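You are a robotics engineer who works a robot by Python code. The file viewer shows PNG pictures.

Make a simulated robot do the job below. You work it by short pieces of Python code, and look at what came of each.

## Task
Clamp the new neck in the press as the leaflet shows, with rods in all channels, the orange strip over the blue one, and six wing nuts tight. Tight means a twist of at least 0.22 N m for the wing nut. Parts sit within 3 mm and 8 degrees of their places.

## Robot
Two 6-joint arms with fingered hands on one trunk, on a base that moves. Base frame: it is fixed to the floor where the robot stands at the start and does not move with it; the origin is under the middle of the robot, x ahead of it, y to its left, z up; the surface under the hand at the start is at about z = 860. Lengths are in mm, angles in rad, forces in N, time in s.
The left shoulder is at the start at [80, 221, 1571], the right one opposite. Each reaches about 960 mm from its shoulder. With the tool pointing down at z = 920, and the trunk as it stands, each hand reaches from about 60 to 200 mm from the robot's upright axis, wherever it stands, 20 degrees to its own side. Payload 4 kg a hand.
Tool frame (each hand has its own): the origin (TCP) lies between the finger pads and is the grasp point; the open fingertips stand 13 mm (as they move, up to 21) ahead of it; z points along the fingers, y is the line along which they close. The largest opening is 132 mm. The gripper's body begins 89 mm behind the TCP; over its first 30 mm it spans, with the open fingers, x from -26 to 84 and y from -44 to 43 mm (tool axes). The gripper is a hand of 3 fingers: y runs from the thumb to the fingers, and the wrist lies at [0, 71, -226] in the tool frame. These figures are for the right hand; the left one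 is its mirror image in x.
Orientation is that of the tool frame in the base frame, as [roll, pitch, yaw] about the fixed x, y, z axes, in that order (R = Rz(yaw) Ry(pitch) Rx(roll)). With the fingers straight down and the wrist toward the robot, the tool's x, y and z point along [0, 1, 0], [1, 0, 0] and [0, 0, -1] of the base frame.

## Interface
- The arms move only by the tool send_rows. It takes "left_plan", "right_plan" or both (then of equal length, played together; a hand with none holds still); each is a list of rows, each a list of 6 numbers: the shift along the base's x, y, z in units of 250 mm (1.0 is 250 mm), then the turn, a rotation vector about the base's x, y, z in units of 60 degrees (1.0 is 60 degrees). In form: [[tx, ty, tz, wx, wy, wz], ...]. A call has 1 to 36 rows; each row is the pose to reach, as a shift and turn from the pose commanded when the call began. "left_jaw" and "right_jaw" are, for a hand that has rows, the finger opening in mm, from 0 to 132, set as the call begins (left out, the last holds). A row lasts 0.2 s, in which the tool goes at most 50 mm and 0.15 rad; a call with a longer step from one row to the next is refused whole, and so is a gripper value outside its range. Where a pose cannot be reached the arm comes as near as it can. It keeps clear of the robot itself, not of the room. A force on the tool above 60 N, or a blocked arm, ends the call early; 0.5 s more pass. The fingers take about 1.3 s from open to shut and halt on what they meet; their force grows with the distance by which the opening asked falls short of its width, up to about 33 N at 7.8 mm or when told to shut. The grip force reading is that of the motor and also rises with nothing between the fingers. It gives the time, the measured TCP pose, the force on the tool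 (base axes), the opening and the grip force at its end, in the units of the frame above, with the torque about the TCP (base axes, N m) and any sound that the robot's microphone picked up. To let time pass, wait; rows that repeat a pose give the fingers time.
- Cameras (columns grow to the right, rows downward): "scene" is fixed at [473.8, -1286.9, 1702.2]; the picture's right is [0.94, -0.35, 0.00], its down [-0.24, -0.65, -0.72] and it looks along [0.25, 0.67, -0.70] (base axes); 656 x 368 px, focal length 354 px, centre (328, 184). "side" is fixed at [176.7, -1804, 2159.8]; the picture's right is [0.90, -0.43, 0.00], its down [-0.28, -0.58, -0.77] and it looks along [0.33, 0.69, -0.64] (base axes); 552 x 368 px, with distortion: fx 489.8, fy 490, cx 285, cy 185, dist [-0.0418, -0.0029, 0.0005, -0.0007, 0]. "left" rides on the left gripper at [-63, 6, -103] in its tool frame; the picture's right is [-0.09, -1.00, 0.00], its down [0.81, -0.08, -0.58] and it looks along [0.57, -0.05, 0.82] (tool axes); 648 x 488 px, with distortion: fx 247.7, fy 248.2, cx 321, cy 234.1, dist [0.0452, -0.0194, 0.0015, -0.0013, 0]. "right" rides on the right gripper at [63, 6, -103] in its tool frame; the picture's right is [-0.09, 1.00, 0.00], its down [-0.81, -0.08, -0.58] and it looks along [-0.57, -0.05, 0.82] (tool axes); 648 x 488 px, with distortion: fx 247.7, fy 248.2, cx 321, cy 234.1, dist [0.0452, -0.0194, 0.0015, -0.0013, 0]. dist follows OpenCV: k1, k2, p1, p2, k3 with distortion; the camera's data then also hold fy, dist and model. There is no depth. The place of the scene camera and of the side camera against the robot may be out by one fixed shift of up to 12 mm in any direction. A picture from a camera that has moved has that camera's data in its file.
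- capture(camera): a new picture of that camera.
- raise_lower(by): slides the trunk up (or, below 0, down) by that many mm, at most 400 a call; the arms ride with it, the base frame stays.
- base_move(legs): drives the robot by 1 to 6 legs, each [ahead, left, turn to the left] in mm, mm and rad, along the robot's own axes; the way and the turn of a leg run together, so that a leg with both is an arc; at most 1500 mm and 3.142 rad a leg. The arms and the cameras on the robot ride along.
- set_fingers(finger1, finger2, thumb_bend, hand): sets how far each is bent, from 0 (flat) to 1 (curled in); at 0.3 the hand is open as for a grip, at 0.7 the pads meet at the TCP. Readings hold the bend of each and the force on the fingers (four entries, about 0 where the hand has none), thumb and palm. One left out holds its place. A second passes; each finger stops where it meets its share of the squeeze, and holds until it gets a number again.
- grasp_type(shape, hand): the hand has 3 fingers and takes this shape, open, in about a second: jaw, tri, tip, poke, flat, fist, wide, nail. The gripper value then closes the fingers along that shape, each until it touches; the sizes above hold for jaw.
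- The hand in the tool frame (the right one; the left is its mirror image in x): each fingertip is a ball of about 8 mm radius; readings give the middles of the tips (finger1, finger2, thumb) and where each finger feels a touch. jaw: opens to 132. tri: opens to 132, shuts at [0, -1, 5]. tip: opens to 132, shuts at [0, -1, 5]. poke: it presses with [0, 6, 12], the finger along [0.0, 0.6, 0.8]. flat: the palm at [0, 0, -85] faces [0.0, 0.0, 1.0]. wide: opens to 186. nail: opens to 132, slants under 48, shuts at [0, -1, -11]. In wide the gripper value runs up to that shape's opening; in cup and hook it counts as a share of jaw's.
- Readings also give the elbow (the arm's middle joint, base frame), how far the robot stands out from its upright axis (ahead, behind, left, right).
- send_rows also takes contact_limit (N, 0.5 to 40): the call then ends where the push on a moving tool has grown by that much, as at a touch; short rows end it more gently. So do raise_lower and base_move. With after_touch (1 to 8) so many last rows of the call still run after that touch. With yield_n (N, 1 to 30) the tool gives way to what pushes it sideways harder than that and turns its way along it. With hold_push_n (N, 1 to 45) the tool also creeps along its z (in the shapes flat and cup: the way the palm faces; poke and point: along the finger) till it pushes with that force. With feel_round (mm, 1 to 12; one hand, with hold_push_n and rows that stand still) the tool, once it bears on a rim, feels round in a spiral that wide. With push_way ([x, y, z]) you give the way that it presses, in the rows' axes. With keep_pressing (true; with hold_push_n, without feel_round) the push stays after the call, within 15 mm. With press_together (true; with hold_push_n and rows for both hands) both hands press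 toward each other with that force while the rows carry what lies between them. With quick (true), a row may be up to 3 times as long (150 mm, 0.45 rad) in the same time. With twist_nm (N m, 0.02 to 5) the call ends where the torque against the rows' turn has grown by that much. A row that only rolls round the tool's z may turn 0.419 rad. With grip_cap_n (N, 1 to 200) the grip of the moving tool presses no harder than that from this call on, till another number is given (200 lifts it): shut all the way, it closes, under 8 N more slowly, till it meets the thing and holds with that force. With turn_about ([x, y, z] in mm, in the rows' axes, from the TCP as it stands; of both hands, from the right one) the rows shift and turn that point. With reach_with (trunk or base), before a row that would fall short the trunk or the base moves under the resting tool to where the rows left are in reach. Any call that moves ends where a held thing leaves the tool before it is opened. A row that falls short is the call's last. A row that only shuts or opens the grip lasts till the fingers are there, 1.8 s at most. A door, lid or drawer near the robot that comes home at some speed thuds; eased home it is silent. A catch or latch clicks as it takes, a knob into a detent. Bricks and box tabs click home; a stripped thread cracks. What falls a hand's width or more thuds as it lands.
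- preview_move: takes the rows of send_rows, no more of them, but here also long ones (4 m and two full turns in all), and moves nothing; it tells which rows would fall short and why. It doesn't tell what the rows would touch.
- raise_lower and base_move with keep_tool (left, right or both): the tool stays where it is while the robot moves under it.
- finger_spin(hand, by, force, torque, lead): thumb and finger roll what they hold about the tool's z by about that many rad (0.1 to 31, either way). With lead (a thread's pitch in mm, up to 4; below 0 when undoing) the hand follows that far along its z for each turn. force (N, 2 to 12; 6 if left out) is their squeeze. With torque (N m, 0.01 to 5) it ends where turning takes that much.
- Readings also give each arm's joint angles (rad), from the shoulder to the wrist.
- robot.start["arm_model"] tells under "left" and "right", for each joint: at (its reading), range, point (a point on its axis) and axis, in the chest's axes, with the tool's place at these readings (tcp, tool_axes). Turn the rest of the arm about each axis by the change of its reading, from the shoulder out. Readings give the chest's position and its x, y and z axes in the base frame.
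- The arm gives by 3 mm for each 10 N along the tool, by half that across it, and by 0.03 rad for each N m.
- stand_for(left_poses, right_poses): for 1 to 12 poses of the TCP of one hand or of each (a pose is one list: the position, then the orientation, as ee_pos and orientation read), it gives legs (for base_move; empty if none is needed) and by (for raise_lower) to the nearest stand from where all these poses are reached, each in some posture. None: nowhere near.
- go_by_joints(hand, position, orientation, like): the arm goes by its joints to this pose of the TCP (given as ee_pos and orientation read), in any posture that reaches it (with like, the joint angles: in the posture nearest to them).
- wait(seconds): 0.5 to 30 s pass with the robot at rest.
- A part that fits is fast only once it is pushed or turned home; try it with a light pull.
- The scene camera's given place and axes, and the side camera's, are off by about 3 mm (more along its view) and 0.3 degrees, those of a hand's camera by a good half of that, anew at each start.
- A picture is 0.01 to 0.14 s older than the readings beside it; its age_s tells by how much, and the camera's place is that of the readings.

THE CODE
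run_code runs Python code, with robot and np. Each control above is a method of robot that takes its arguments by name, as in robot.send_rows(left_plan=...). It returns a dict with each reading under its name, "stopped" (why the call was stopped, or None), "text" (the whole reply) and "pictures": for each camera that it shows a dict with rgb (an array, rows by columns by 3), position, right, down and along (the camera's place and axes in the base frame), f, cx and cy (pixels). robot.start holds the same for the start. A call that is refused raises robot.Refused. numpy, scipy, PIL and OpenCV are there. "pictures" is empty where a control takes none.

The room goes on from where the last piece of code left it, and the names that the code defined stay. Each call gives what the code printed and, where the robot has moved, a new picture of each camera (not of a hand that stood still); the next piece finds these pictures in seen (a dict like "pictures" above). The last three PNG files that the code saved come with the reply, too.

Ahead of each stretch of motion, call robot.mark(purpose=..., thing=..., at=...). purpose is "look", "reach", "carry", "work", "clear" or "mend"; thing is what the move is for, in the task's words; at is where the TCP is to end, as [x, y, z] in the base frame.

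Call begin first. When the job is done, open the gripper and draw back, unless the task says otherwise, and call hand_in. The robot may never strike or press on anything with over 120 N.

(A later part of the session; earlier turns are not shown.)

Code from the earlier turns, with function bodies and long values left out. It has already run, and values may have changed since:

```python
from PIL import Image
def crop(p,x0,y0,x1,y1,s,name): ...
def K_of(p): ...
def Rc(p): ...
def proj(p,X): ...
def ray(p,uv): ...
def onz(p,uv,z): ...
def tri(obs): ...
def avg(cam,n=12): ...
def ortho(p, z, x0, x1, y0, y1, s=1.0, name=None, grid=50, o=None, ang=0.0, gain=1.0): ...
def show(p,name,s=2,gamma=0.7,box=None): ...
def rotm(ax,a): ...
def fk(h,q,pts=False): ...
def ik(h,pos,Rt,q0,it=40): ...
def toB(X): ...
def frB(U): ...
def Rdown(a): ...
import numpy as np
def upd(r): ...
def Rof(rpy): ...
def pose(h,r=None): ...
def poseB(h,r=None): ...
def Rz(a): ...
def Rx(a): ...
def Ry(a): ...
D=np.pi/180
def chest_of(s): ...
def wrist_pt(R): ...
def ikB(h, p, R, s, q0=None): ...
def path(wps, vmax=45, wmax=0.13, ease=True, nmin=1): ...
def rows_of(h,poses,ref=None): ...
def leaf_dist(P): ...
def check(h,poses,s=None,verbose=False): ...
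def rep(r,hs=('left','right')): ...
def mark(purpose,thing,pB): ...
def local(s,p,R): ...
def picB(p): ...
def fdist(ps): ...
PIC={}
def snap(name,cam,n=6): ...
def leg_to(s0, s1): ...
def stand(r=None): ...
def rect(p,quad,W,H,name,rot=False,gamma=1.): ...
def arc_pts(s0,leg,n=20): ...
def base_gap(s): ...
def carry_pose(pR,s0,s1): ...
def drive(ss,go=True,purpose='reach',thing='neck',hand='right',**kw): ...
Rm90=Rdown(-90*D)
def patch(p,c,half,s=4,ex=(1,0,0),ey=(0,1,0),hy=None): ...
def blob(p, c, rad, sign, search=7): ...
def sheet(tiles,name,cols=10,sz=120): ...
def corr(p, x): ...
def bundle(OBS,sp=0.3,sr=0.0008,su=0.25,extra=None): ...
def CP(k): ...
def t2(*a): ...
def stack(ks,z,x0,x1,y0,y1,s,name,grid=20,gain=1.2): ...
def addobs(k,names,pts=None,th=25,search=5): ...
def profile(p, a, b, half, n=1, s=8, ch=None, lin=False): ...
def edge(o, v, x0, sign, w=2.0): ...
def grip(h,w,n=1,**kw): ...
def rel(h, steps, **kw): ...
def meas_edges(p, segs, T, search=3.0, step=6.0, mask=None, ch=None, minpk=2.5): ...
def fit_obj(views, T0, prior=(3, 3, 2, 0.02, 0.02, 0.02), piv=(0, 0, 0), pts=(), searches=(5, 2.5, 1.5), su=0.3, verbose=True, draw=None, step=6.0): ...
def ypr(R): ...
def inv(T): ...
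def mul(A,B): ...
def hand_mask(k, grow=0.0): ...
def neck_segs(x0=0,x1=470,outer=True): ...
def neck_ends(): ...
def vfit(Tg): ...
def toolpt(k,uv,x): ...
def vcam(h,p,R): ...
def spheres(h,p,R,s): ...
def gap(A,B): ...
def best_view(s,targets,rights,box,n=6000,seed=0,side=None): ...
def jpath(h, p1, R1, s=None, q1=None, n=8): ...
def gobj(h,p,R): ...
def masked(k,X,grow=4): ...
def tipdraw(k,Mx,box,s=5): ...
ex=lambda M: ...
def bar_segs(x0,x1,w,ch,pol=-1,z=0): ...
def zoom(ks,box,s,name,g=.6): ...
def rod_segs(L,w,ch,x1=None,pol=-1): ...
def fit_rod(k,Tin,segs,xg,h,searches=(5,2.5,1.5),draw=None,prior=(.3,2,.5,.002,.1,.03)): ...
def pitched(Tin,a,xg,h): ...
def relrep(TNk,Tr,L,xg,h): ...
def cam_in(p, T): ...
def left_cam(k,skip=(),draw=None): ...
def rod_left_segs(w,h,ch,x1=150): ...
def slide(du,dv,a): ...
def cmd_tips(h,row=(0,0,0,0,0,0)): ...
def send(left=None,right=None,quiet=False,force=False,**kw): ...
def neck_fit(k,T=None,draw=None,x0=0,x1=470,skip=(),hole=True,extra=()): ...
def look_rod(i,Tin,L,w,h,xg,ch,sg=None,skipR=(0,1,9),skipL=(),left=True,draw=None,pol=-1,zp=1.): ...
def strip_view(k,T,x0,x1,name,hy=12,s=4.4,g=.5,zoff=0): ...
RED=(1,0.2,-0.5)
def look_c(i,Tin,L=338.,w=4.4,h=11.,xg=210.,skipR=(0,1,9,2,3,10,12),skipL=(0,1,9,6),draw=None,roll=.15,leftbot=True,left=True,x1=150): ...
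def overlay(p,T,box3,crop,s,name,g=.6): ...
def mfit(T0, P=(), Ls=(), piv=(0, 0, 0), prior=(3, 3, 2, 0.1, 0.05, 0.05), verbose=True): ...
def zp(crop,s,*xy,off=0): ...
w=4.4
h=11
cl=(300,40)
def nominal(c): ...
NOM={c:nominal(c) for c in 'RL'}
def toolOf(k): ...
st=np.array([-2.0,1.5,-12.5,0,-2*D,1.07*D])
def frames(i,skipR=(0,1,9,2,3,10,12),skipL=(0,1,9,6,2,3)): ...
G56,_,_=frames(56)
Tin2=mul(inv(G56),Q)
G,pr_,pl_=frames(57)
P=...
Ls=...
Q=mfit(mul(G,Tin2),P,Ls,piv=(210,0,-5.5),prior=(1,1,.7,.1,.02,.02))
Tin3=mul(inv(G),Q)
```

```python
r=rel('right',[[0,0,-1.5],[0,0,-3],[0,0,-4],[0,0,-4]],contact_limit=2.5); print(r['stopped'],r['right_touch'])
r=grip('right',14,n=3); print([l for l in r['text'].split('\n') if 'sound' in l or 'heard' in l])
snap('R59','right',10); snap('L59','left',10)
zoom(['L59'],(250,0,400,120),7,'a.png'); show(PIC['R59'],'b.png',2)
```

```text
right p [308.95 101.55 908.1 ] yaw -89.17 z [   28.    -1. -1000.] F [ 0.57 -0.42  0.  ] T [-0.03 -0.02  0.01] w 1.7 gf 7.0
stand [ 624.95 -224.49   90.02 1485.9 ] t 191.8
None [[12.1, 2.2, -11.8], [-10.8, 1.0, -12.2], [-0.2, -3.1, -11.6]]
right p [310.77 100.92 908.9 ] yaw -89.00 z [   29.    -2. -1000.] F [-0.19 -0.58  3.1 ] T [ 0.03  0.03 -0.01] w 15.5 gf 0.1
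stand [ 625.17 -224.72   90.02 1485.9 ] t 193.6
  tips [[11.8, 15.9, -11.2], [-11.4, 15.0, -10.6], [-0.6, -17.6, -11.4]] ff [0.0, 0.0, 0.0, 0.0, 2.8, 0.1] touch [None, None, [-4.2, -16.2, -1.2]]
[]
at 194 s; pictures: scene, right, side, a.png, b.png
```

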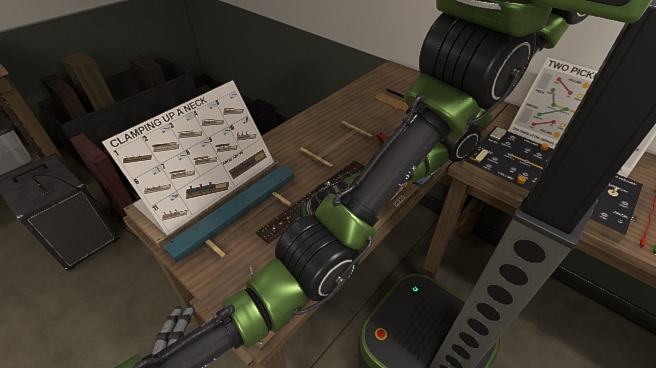

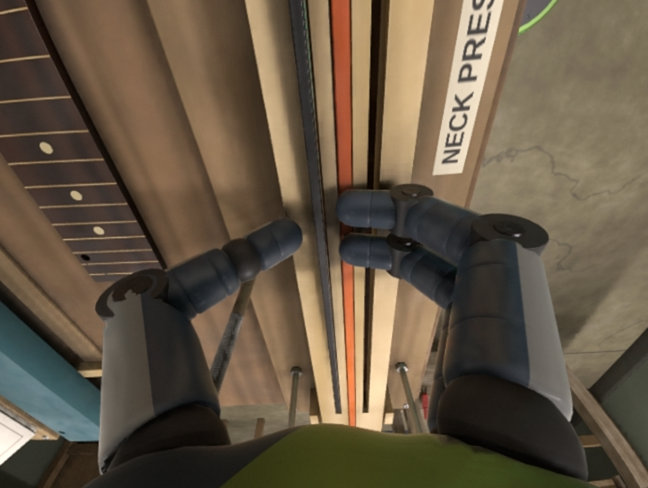

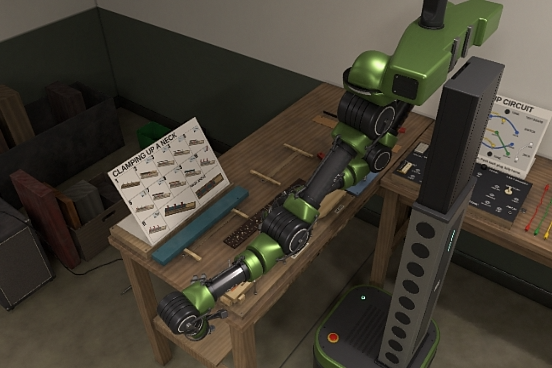

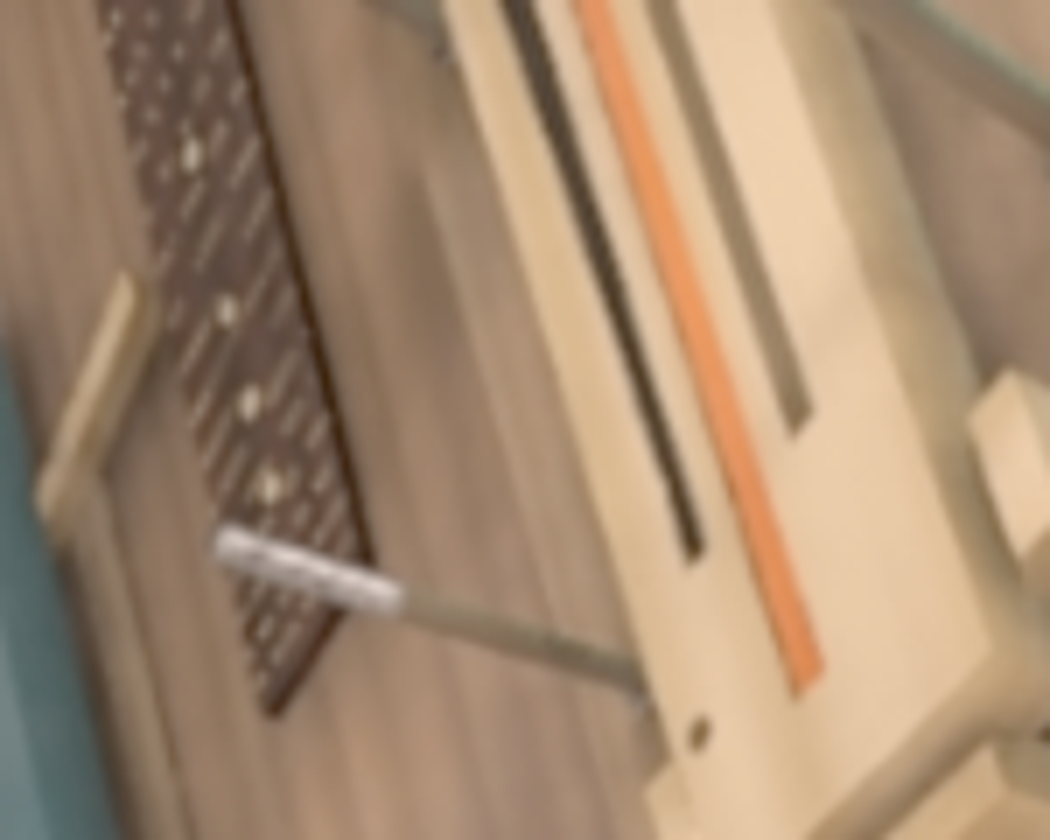

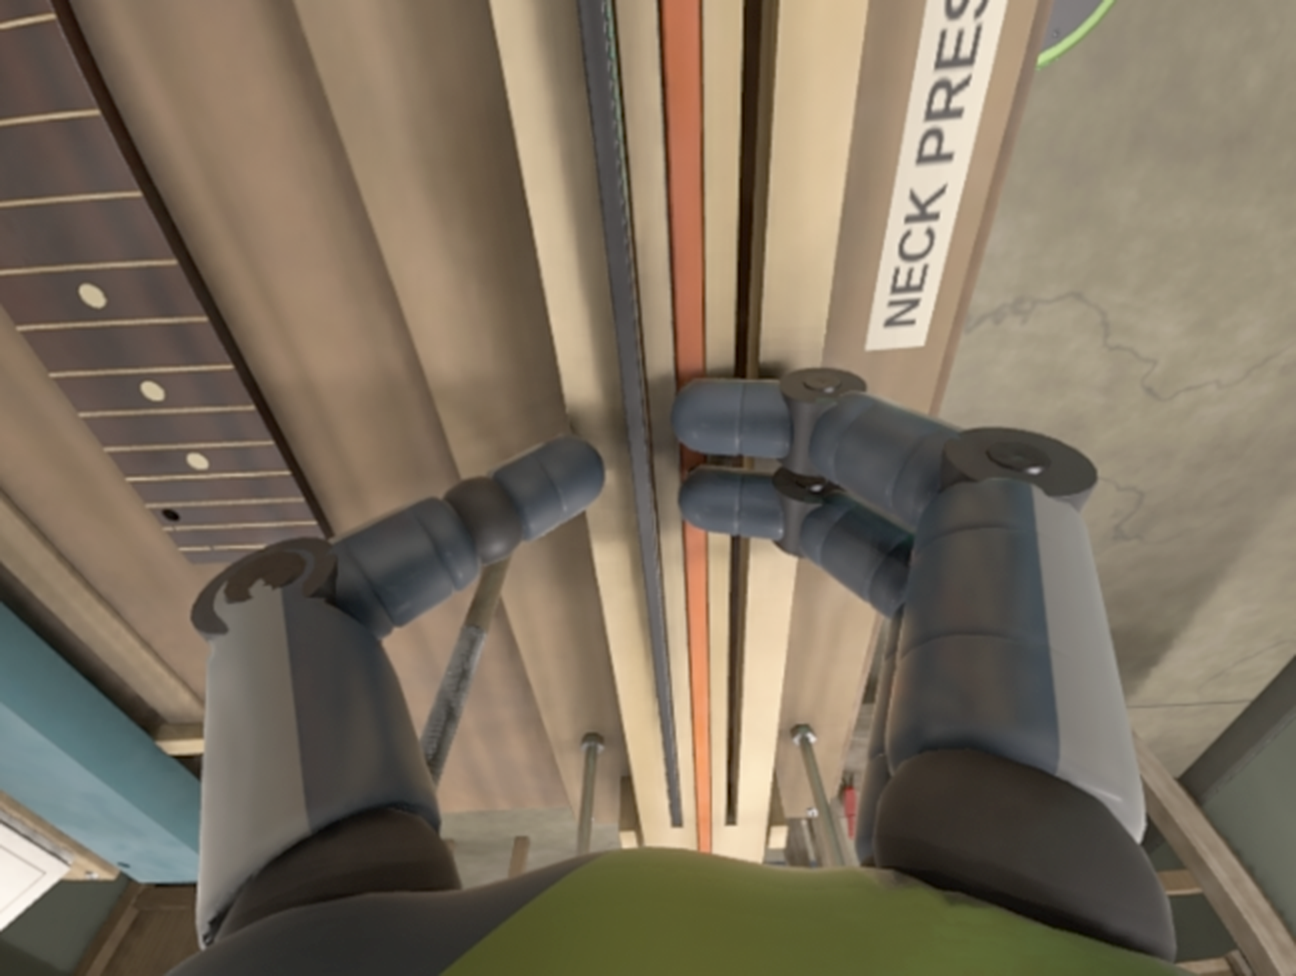

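```python
G,pr_,pl_=frames(59)
ims=[]
for p in (pr_,pl_):
    ortho(p,0,30,130,-5,25,12,'t.tmp.bmp',10,gain=1.3); ims.append(np.array(Image.open('t.tmp.bmp')))
ortho(pr_,0,260,360,-5,25,12,'t.tmp.bmp',10,gain=1.3); ims.append(np.array(Image.open('t.tmp.bmp')))
Image.fromarray(np.concatenate(ims,0)).save('a.png')
show(PIC['L59'],'b.png',2)
zoom(['L58','L59'],(330,60,360,90),20,'c.png')
```

```text
seg res px 0:-0.47(50) 1:-0.59(48) 2:0.02(58) 3:-0.00(47) 5:0.06(1) | mad 0.11
  seg res px 0:-0.18(14) 1:-0.05(13) 2:-0.04(22) 3:0.03(12) 4:-0.41(1) 5:-0.62(1) 6:0.32(1) | mad 0.08
at 194 s; pictures: a.png, b.png, c.png
```

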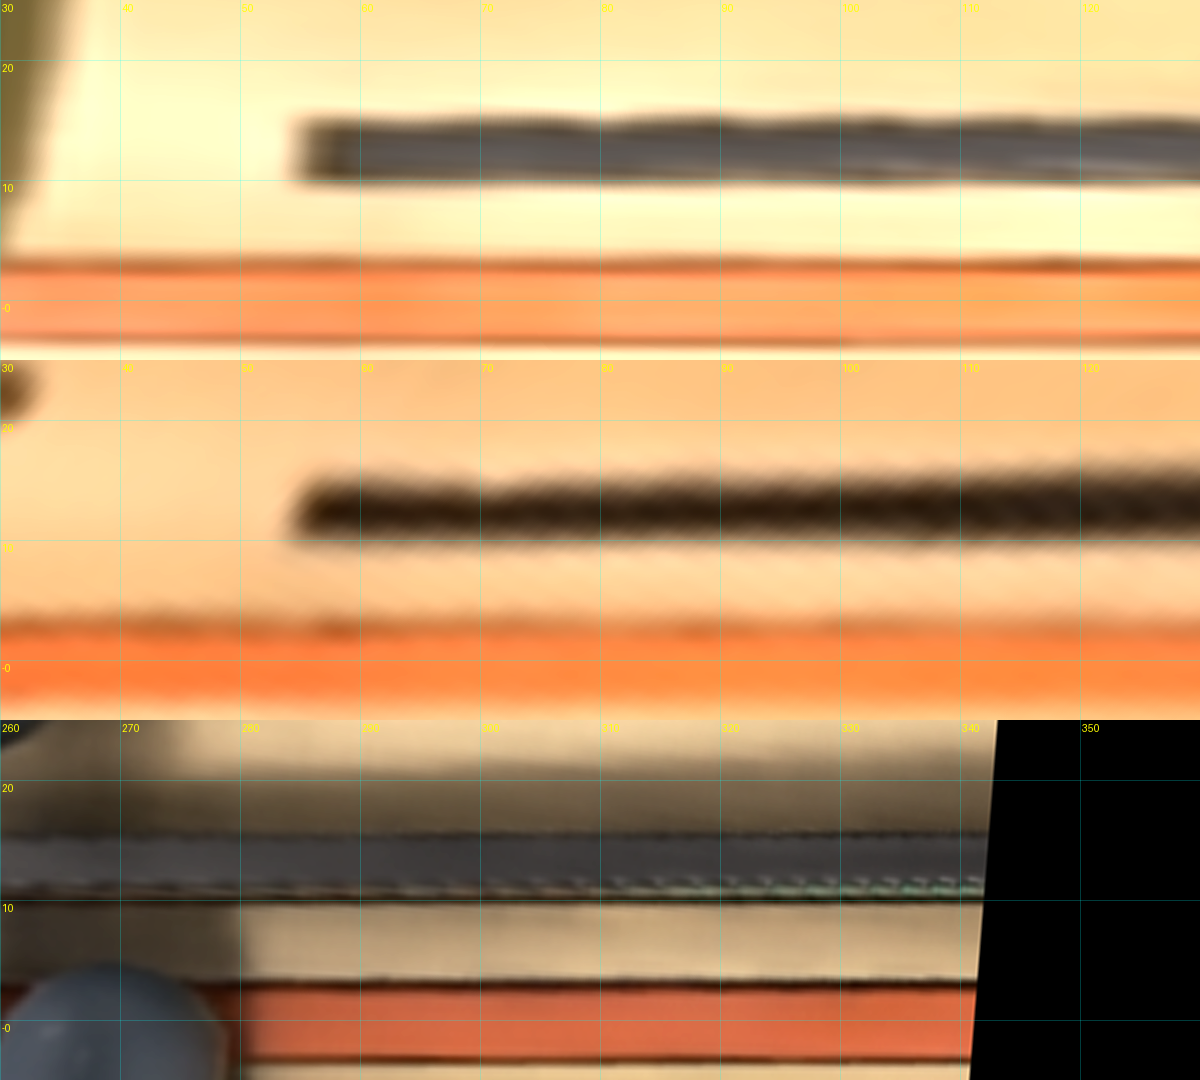

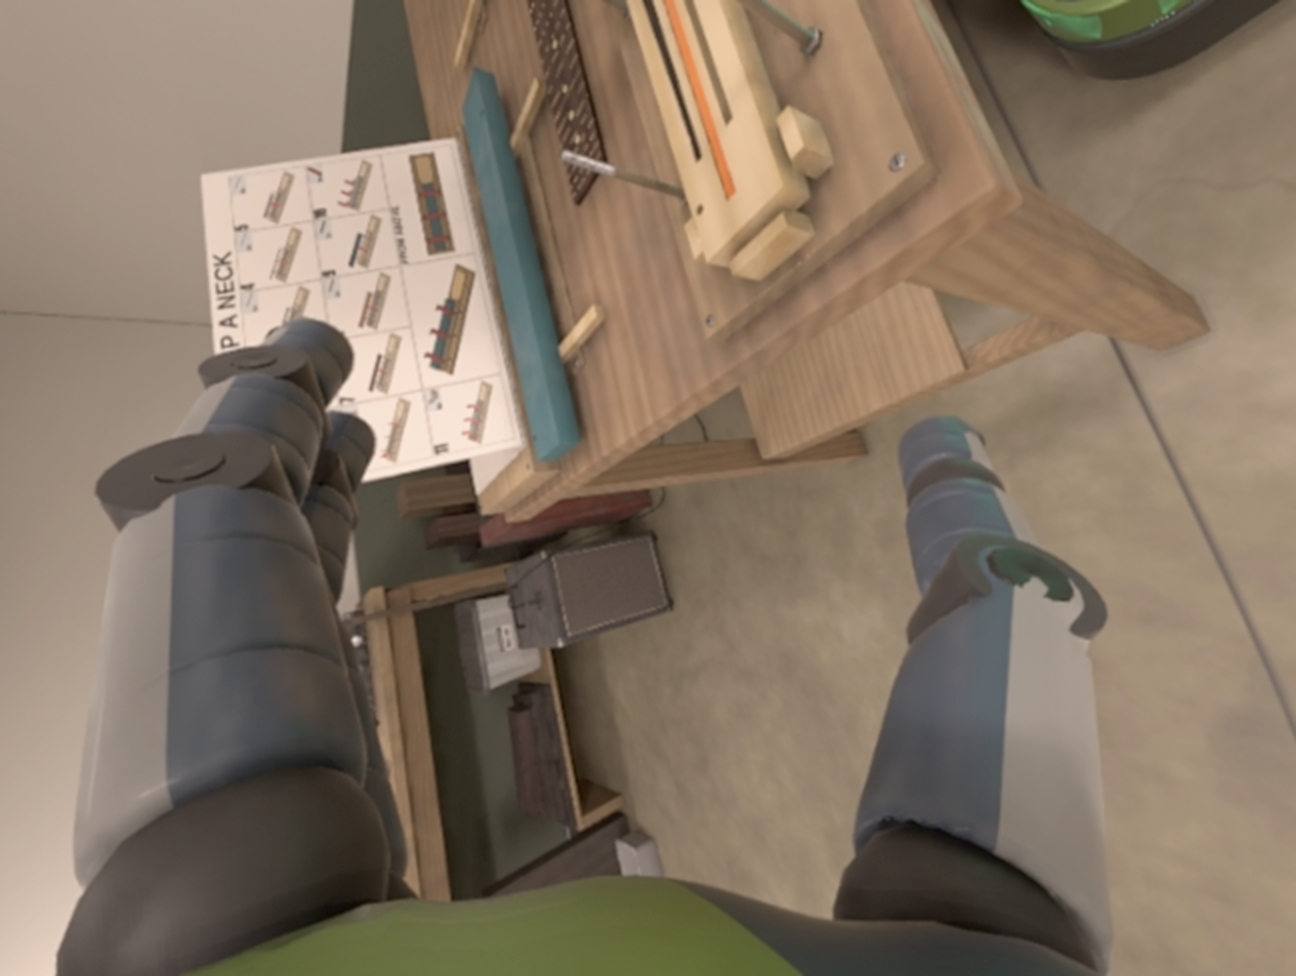

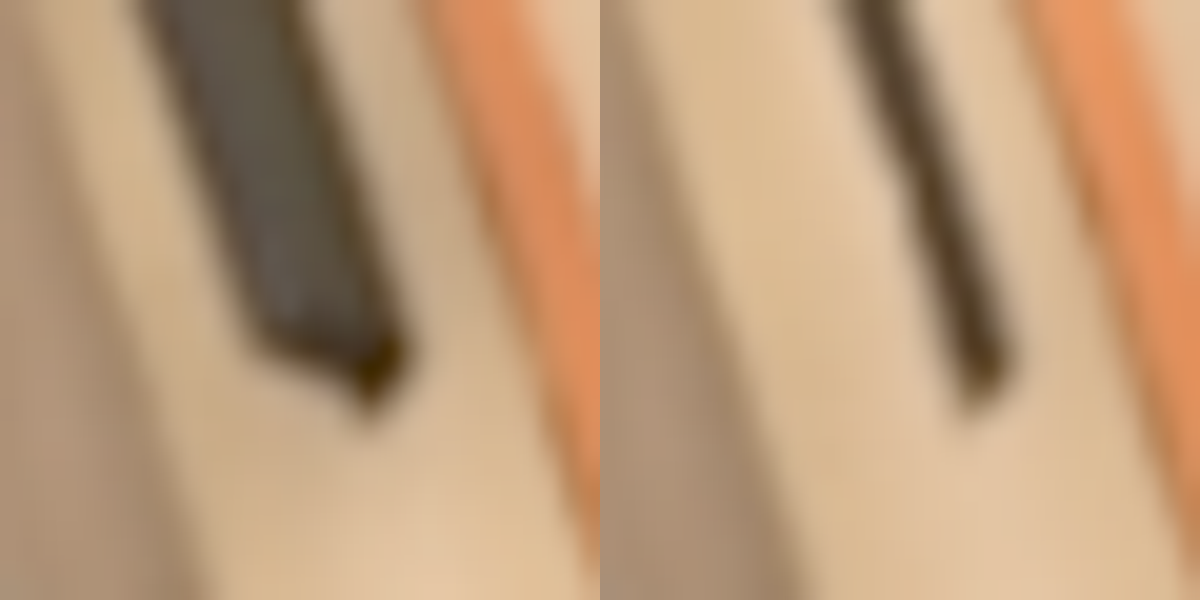

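```python
mark('mend','carbon rod',[307.5,101,909])
r=grip('right',0,n=5,grip_cap_n=5)
if r['right_finger_force']>3:
    r=rel('right',[[-1,0,0.3],[-2,0,0.3],[-3,0,0.3],[-3,0,0.3]]); print(r['right_touch'])
snap('R60','right',10); snap('L60','left',10)
zoom(['L59','L60'],(330,60,360,90),20,'c.png');zoom(['R59','R60'],(320,385,360,425),15,'b.png')
```

```text
right p [310.7  101.64 908.6 ] yaw -89.11 z [   28.    -1. -1000.] F [-0.1 -0.4  0.3] T [-0.01  0.   -0.01] w 1.4 gf 4.6
stand [ 625.12 -224.58   90.02 1485.9 ] t 195.6
  tips [[12.4, 7.8, -11.0], [-11.7, 7.1, -10.9], [0.2, -9.9, -11.3]] ff [2.0, 1.7, 0.0, 0.0, 4.3, 0.0] touch [[12.1, 1.2, -10.4], [-11.1, 0.2, -9.6], [-0.9, -3.1, -8.8]]
right p [308.33 101.88 908.3 ] yaw -89.11 z [   30.    -1. -1000.] F [ 2.8  1.  -0.3] T [ 0.01  0.02 -0.04] w 1.3 gf 5.4
stand [ 625.39 -224.5    90.01 1485.9 ] t 196.5
[[12.1, 1.8, -10.0], [-11.1, 0.9, -9.0], [-0.1, -3.7, -9.5]]
at 197 s; pictures: scene, right, side, c.png, b.png
```

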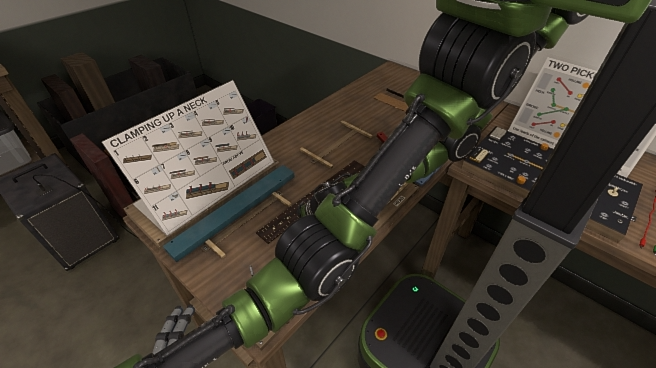

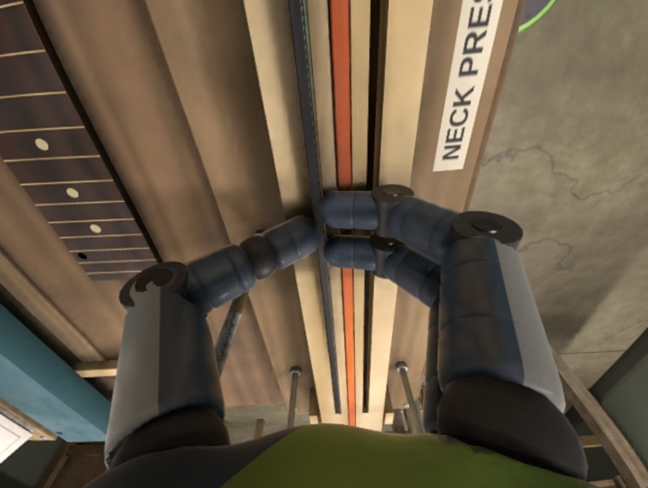

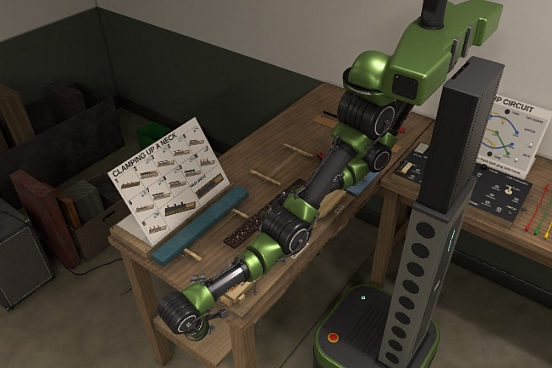

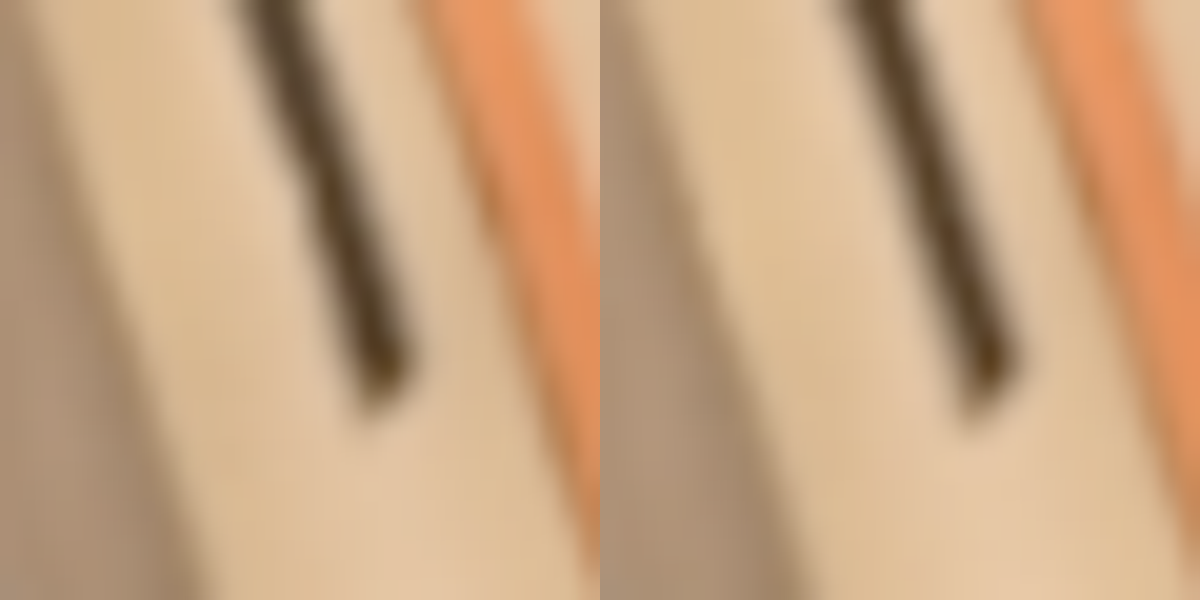

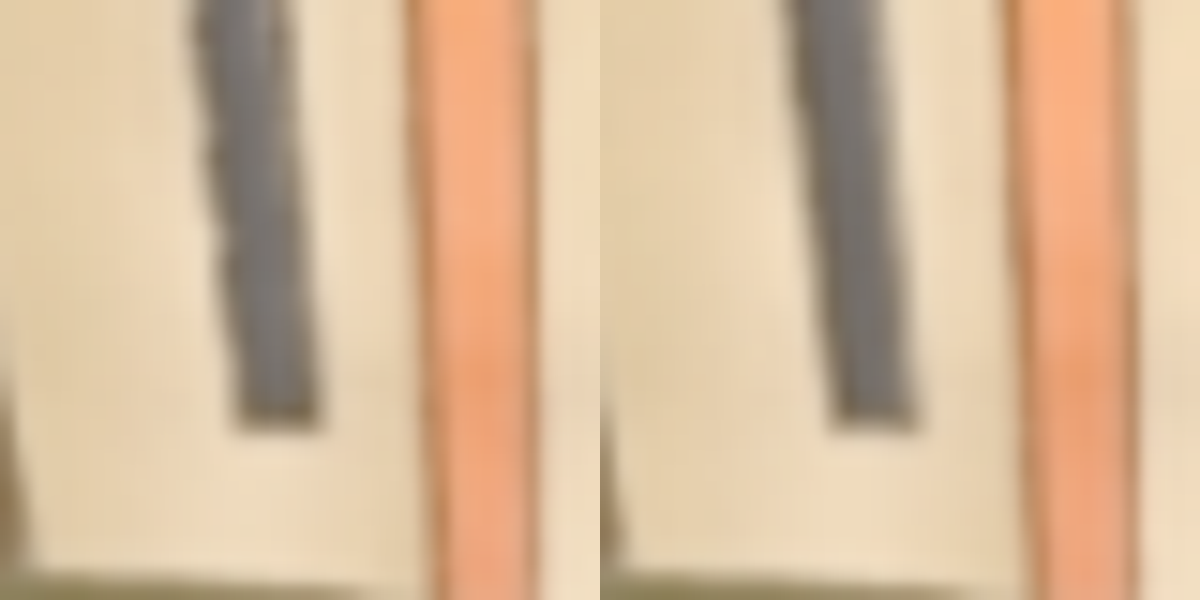

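```python
r=grip('right',14,n=3)
snap('R61','right',10); snap('L61','left',10)
zoom(['R59','R61'],(270,0,390,200),5,'b.png');zoom(['L59','L61'],(300,0,370,90),9,'c.png')
```

```text
right p [306.3  101.26 908.9 ] yaw -89.00 z [   28.    -1. -1000.] F [ 0.07 -0.72  1.6 ] T [0.01 0.03 0.03] w 13.2 gf 0.0
stand [ 625.17 -224.72   90.02 1485.9 ] t 197.9
  tips [[12.1, 15.3, -10.6], [-11.9, 15.2, -9.6], [-0.8, -16.4, -12.3]] ff [0.1, 0.0, 0.1, 0.0, 1.2, 0.0] touch [None, None, [-4.5, -13.6, -2.7]]
at 198 s; pictures: scene, right, side, b.png, c.png
```

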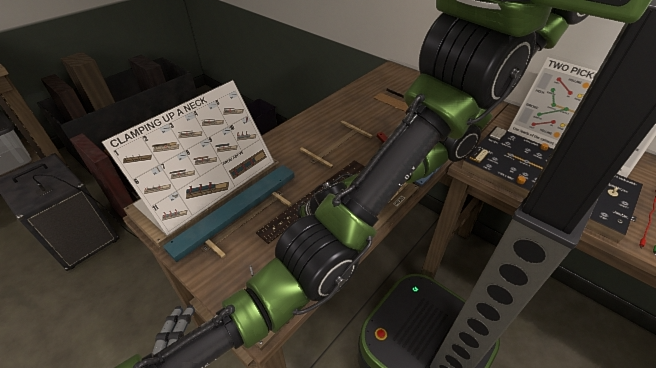

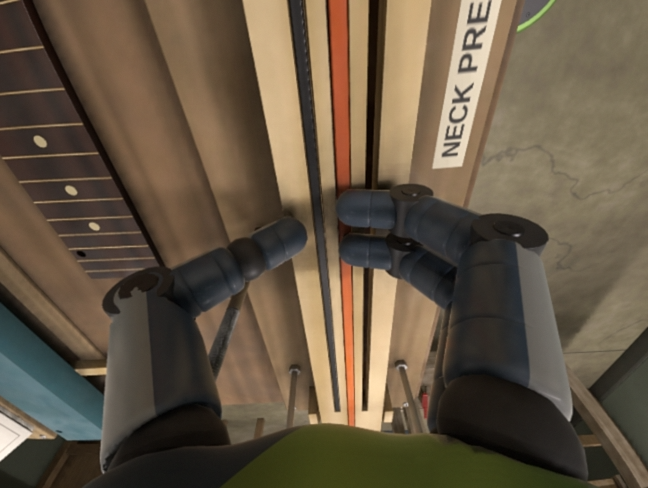

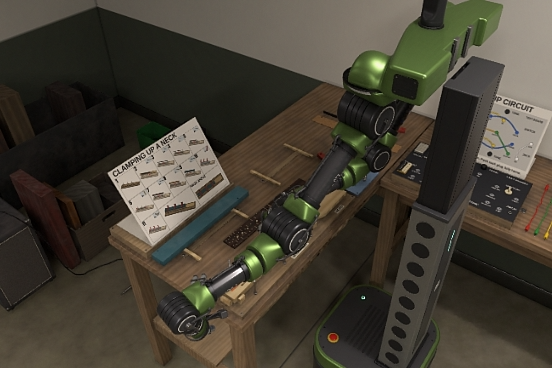

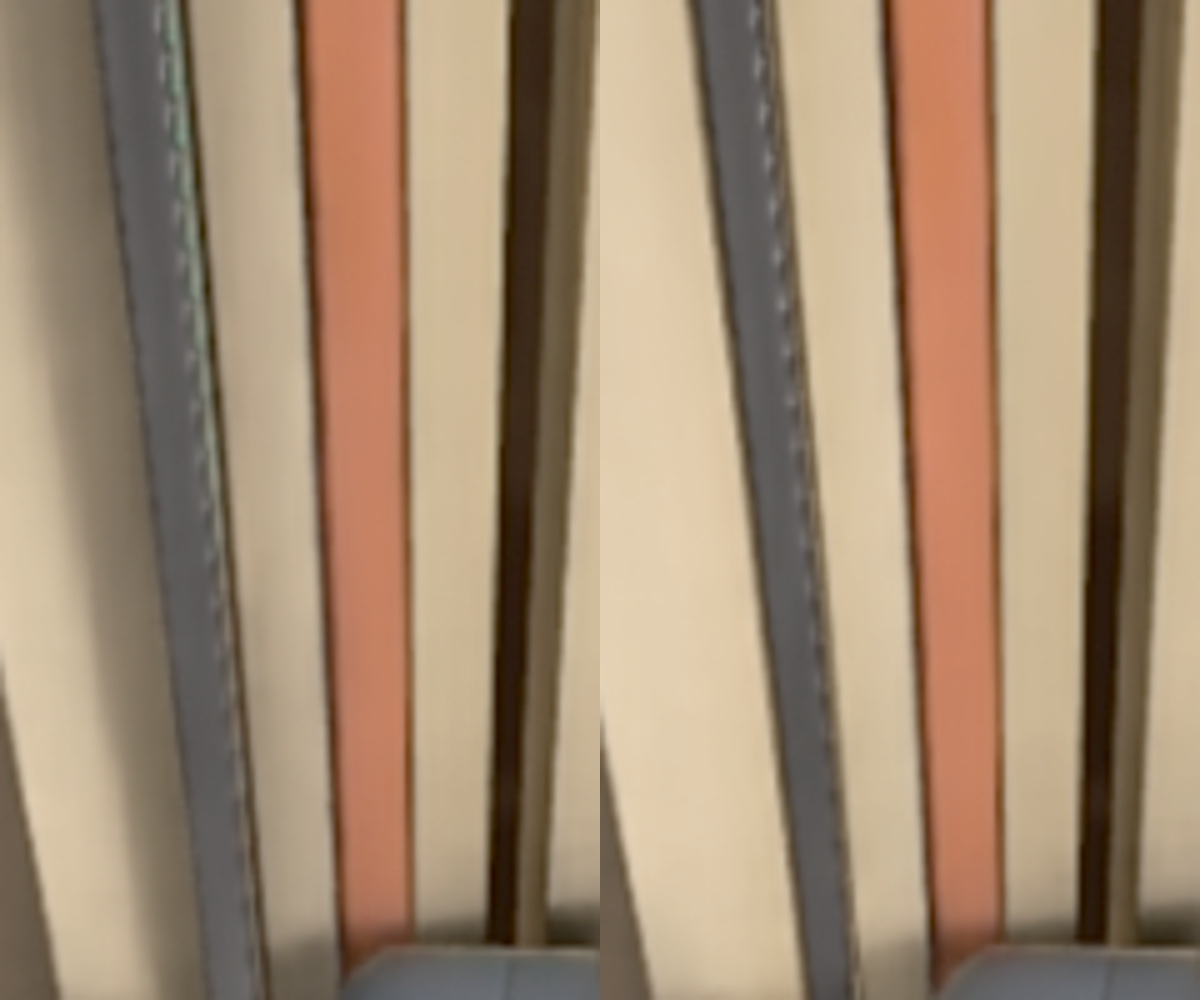

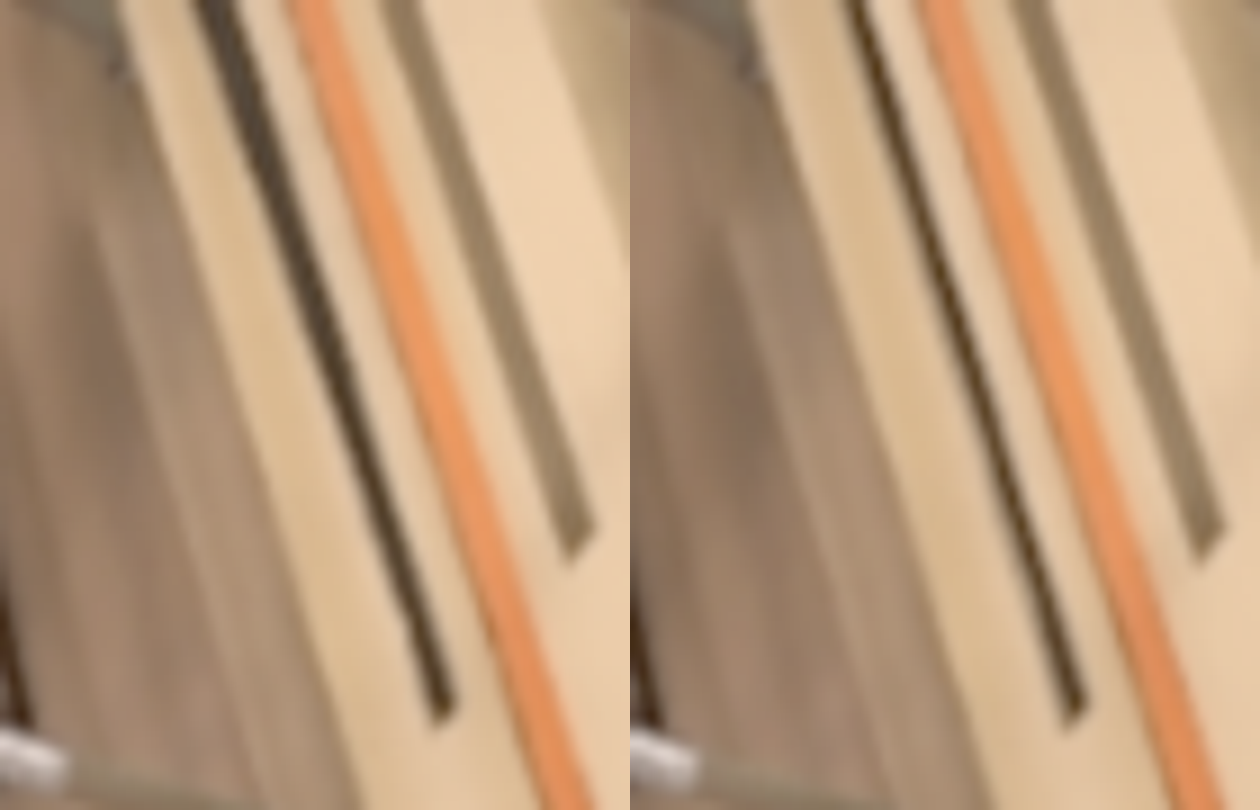

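```python
X=np.array([[1195,150,871],[1200,300,871],[1203,470,871]])
for k in PIC:
    if k[0] in 'RL' and 'st' in PIC[k]:
        p=CP(k); uv=proj(p,X); ok=(uv[:,0]>0)&(uv[:,0]<648)&(uv[:,1]>0)&(uv[:,1]<425)
        if ok.any(): print(k,np.round(p['position']),ok.astype(int),np.round(uv).tolist())
```

```text
L1 [ 642.  996. 1340.] [1 1 1] [[263.0, 266.0], [285.0, 252.0], [314.0, 232.0]]
L2 [ 166.  992. 1340.] [1 1 1] [[338.0, 282.0], [359.0, 272.0], [387.0, 259.0]]
L3 [ -44.  302. 1340.] [1 1 1] [[249.0, 287.0], [279.0, 284.0], [312.0, 281.0]]
R4 [ 792.  475. 1391.] [0 0 1] [[690.0, 236.0], [667.0, 150.0], [631.0, 46.0]]
L14 [ 387.  158. 1208.] [0 0 1] [[-1000.0, -1000.0], [-91.0, 237.0], [11.0, 269.0]]
R52 [1026.  113. 1064.] [1 1 1] [[56.0, 86.0], [123.0, 259.0], [160.0, 353.0]]
R53 [1038.  104.  969.] [0 1 0] [[-78.0, 143.0], [61.0, 353.0], [127.0, 439.0]]
R54 [1038.  104.  962.] [0 1 0] [[-90.0, 148.0], [55.0, 361.0], [125.0, 445.0]]
R55 [1038.  104. 1000.] [0 1 1] [[-8.0, 120.0], [95.0, 315.0], [145.0, 405.0]]
at 198 s; pictures: none, as the robot has not moved
```

```python
ims=[]
for k in ('R52','R55','R53'):
    ortho(CP(k),871,1080,1290,20,520,2.2,'t.tmp.bmp',20,gain=1.5); ims.append(np.array(Image.open('t.tmp.bmp')))
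Image.fromarray(np.concatenate(ims,1)).save('a.png'); show(PIC['R52'],'b.png',2)
```

```text
at 198 s; pictures: a.png, b.png
```

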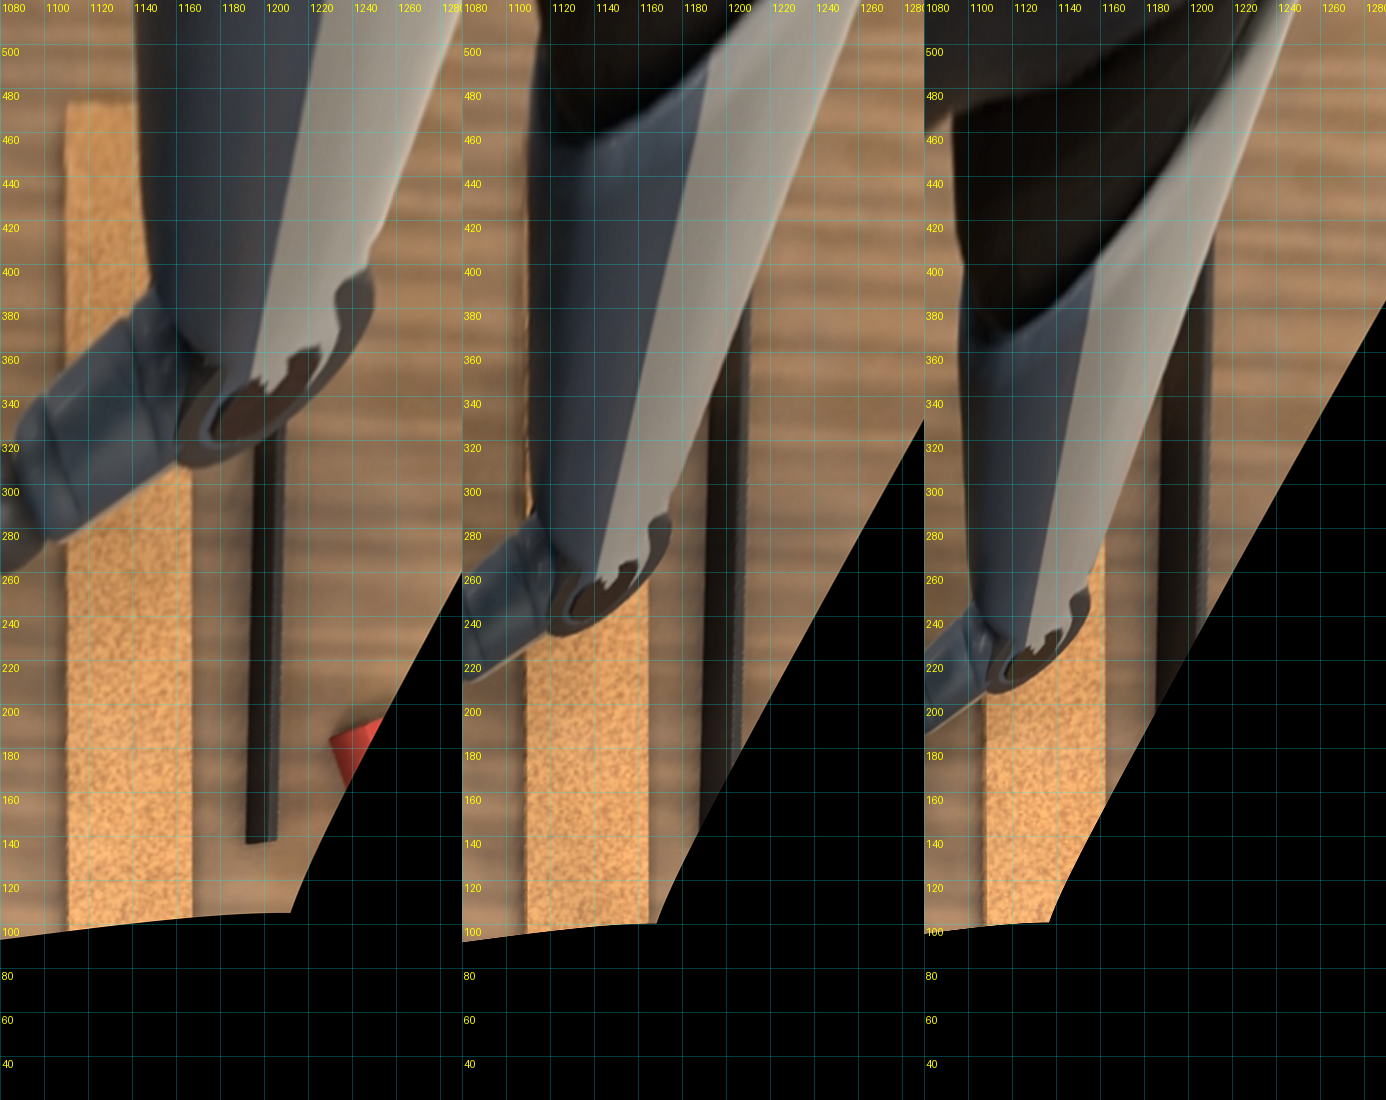

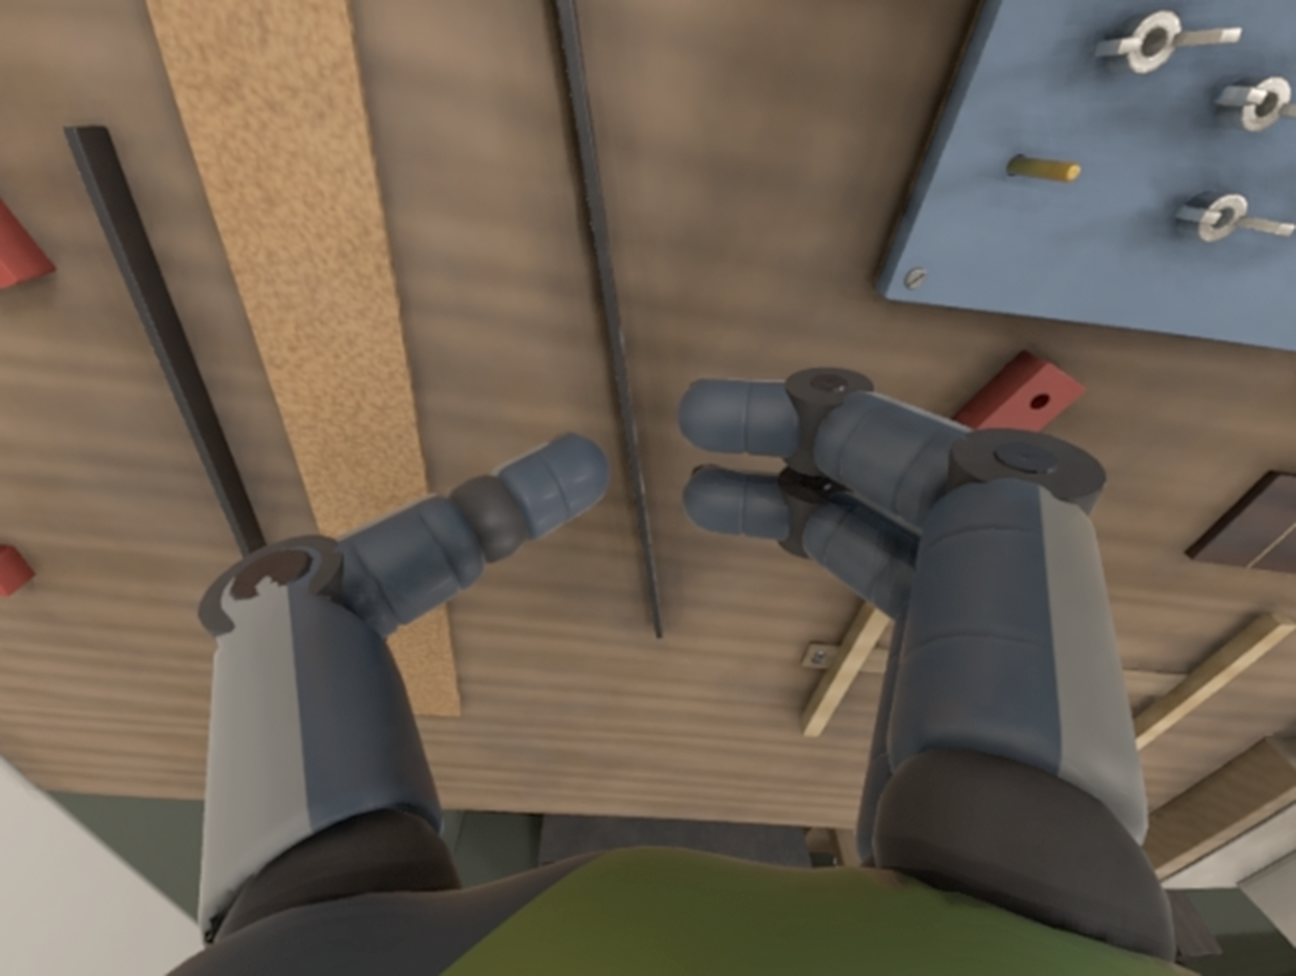

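```python
p,R=poseB('right')
R2=Rdown(178.8*D)@Rx(1.1*D); print(R2[:,2], poseB('right',PIC['R54']['st'])[1][:,2])
g2=np.array([1206,266,858.])+R2@np.array([0,1.2,0])
wps=[(p,R),([309,101,945],Rm90),([325,100,990],Rm90),([420,100,1008],Rdown(-92*D)),([640,105,1010],Rdown(-108*D)),([900,150,1005],Rdown(-142*D)),([1130,235,965],Rdown(-173*D)),(g2+[-6,-3,70],R2),(g2+[0,0,32],R2)]
wps=[(np.array(a,float),b) for a,b in wps]
ps=path(wps,vmax=46,wmax=0.13); print(len(ps)); check('right',ps); print(ikB('right',g2,R2,stand())[:3])
```

```text
[ 0.02 -0.   -1.  ] [ 0.02 -0.   -1.  ]
25
right 25 rows: joint margin 0.21, stretch left 63, leaflet gap 255, arm lowest z 1040, max dq 0.19
(array([ 0.6 ,  0.35,  0.  ,  1.13, -0.65, -1.13, -1.98]), np.float64(0.8730537554520919), np.float64(75.36171929020247))
at 198 s; pictures: none, as the robot has not moved
```

```python
mark('reach','carbon rod',g2)
r=send(right=ps,right_jaw=17)
snap('R62','right',10)
Tc2=(np.array([1210.4,476,871.]),Rz(-91.2*D))
T=fit_obj([(CP('R62'),rod_segs(338.5,4.6,RED,pol=1),hand_mask('R62',3))],Tc2,piv=(210,0,-5.5),prior=(2,3,.3,.002,.002,.03),searches=(6,3,1.5),draw='a.png'); print(T[0],ypr(T[1]))
Ti=mul(inv(toolOf('R62')),T); print(Ti[0]+Ti[1]@[210,0,0],ypr(Ti[1]))
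ortho(CP('R62'),871,1080,1330,150,520,3,'b.png',20,gain=1.5);
```

```text
right p [1205.4  265.2  889.1] yaw 178.65 z [   20.    -3. -1000.] F [-0.93  0.38 -0.3 ] T [-0.01 -0.   -0.01] w 16.9 gf 0.0
stand [ 629.77 -223.1    90.02 1485.  ] t 204.1
  seg res px 0:-0.04(52) 1:0.07(39) 2:-1.14(1) | mad 0.65
  dx [-0.59  1.14  0.02] drot deg [-0.    0.02  1.02]
[1207.8   476.61  871.1 ] [-90.18   0.02  -0.  ]
[-1.52  0.41 18.66] [ -1.04  -0.24 178.78]
at 204 s; pictures: scene, right, side, a.png, b.png
```

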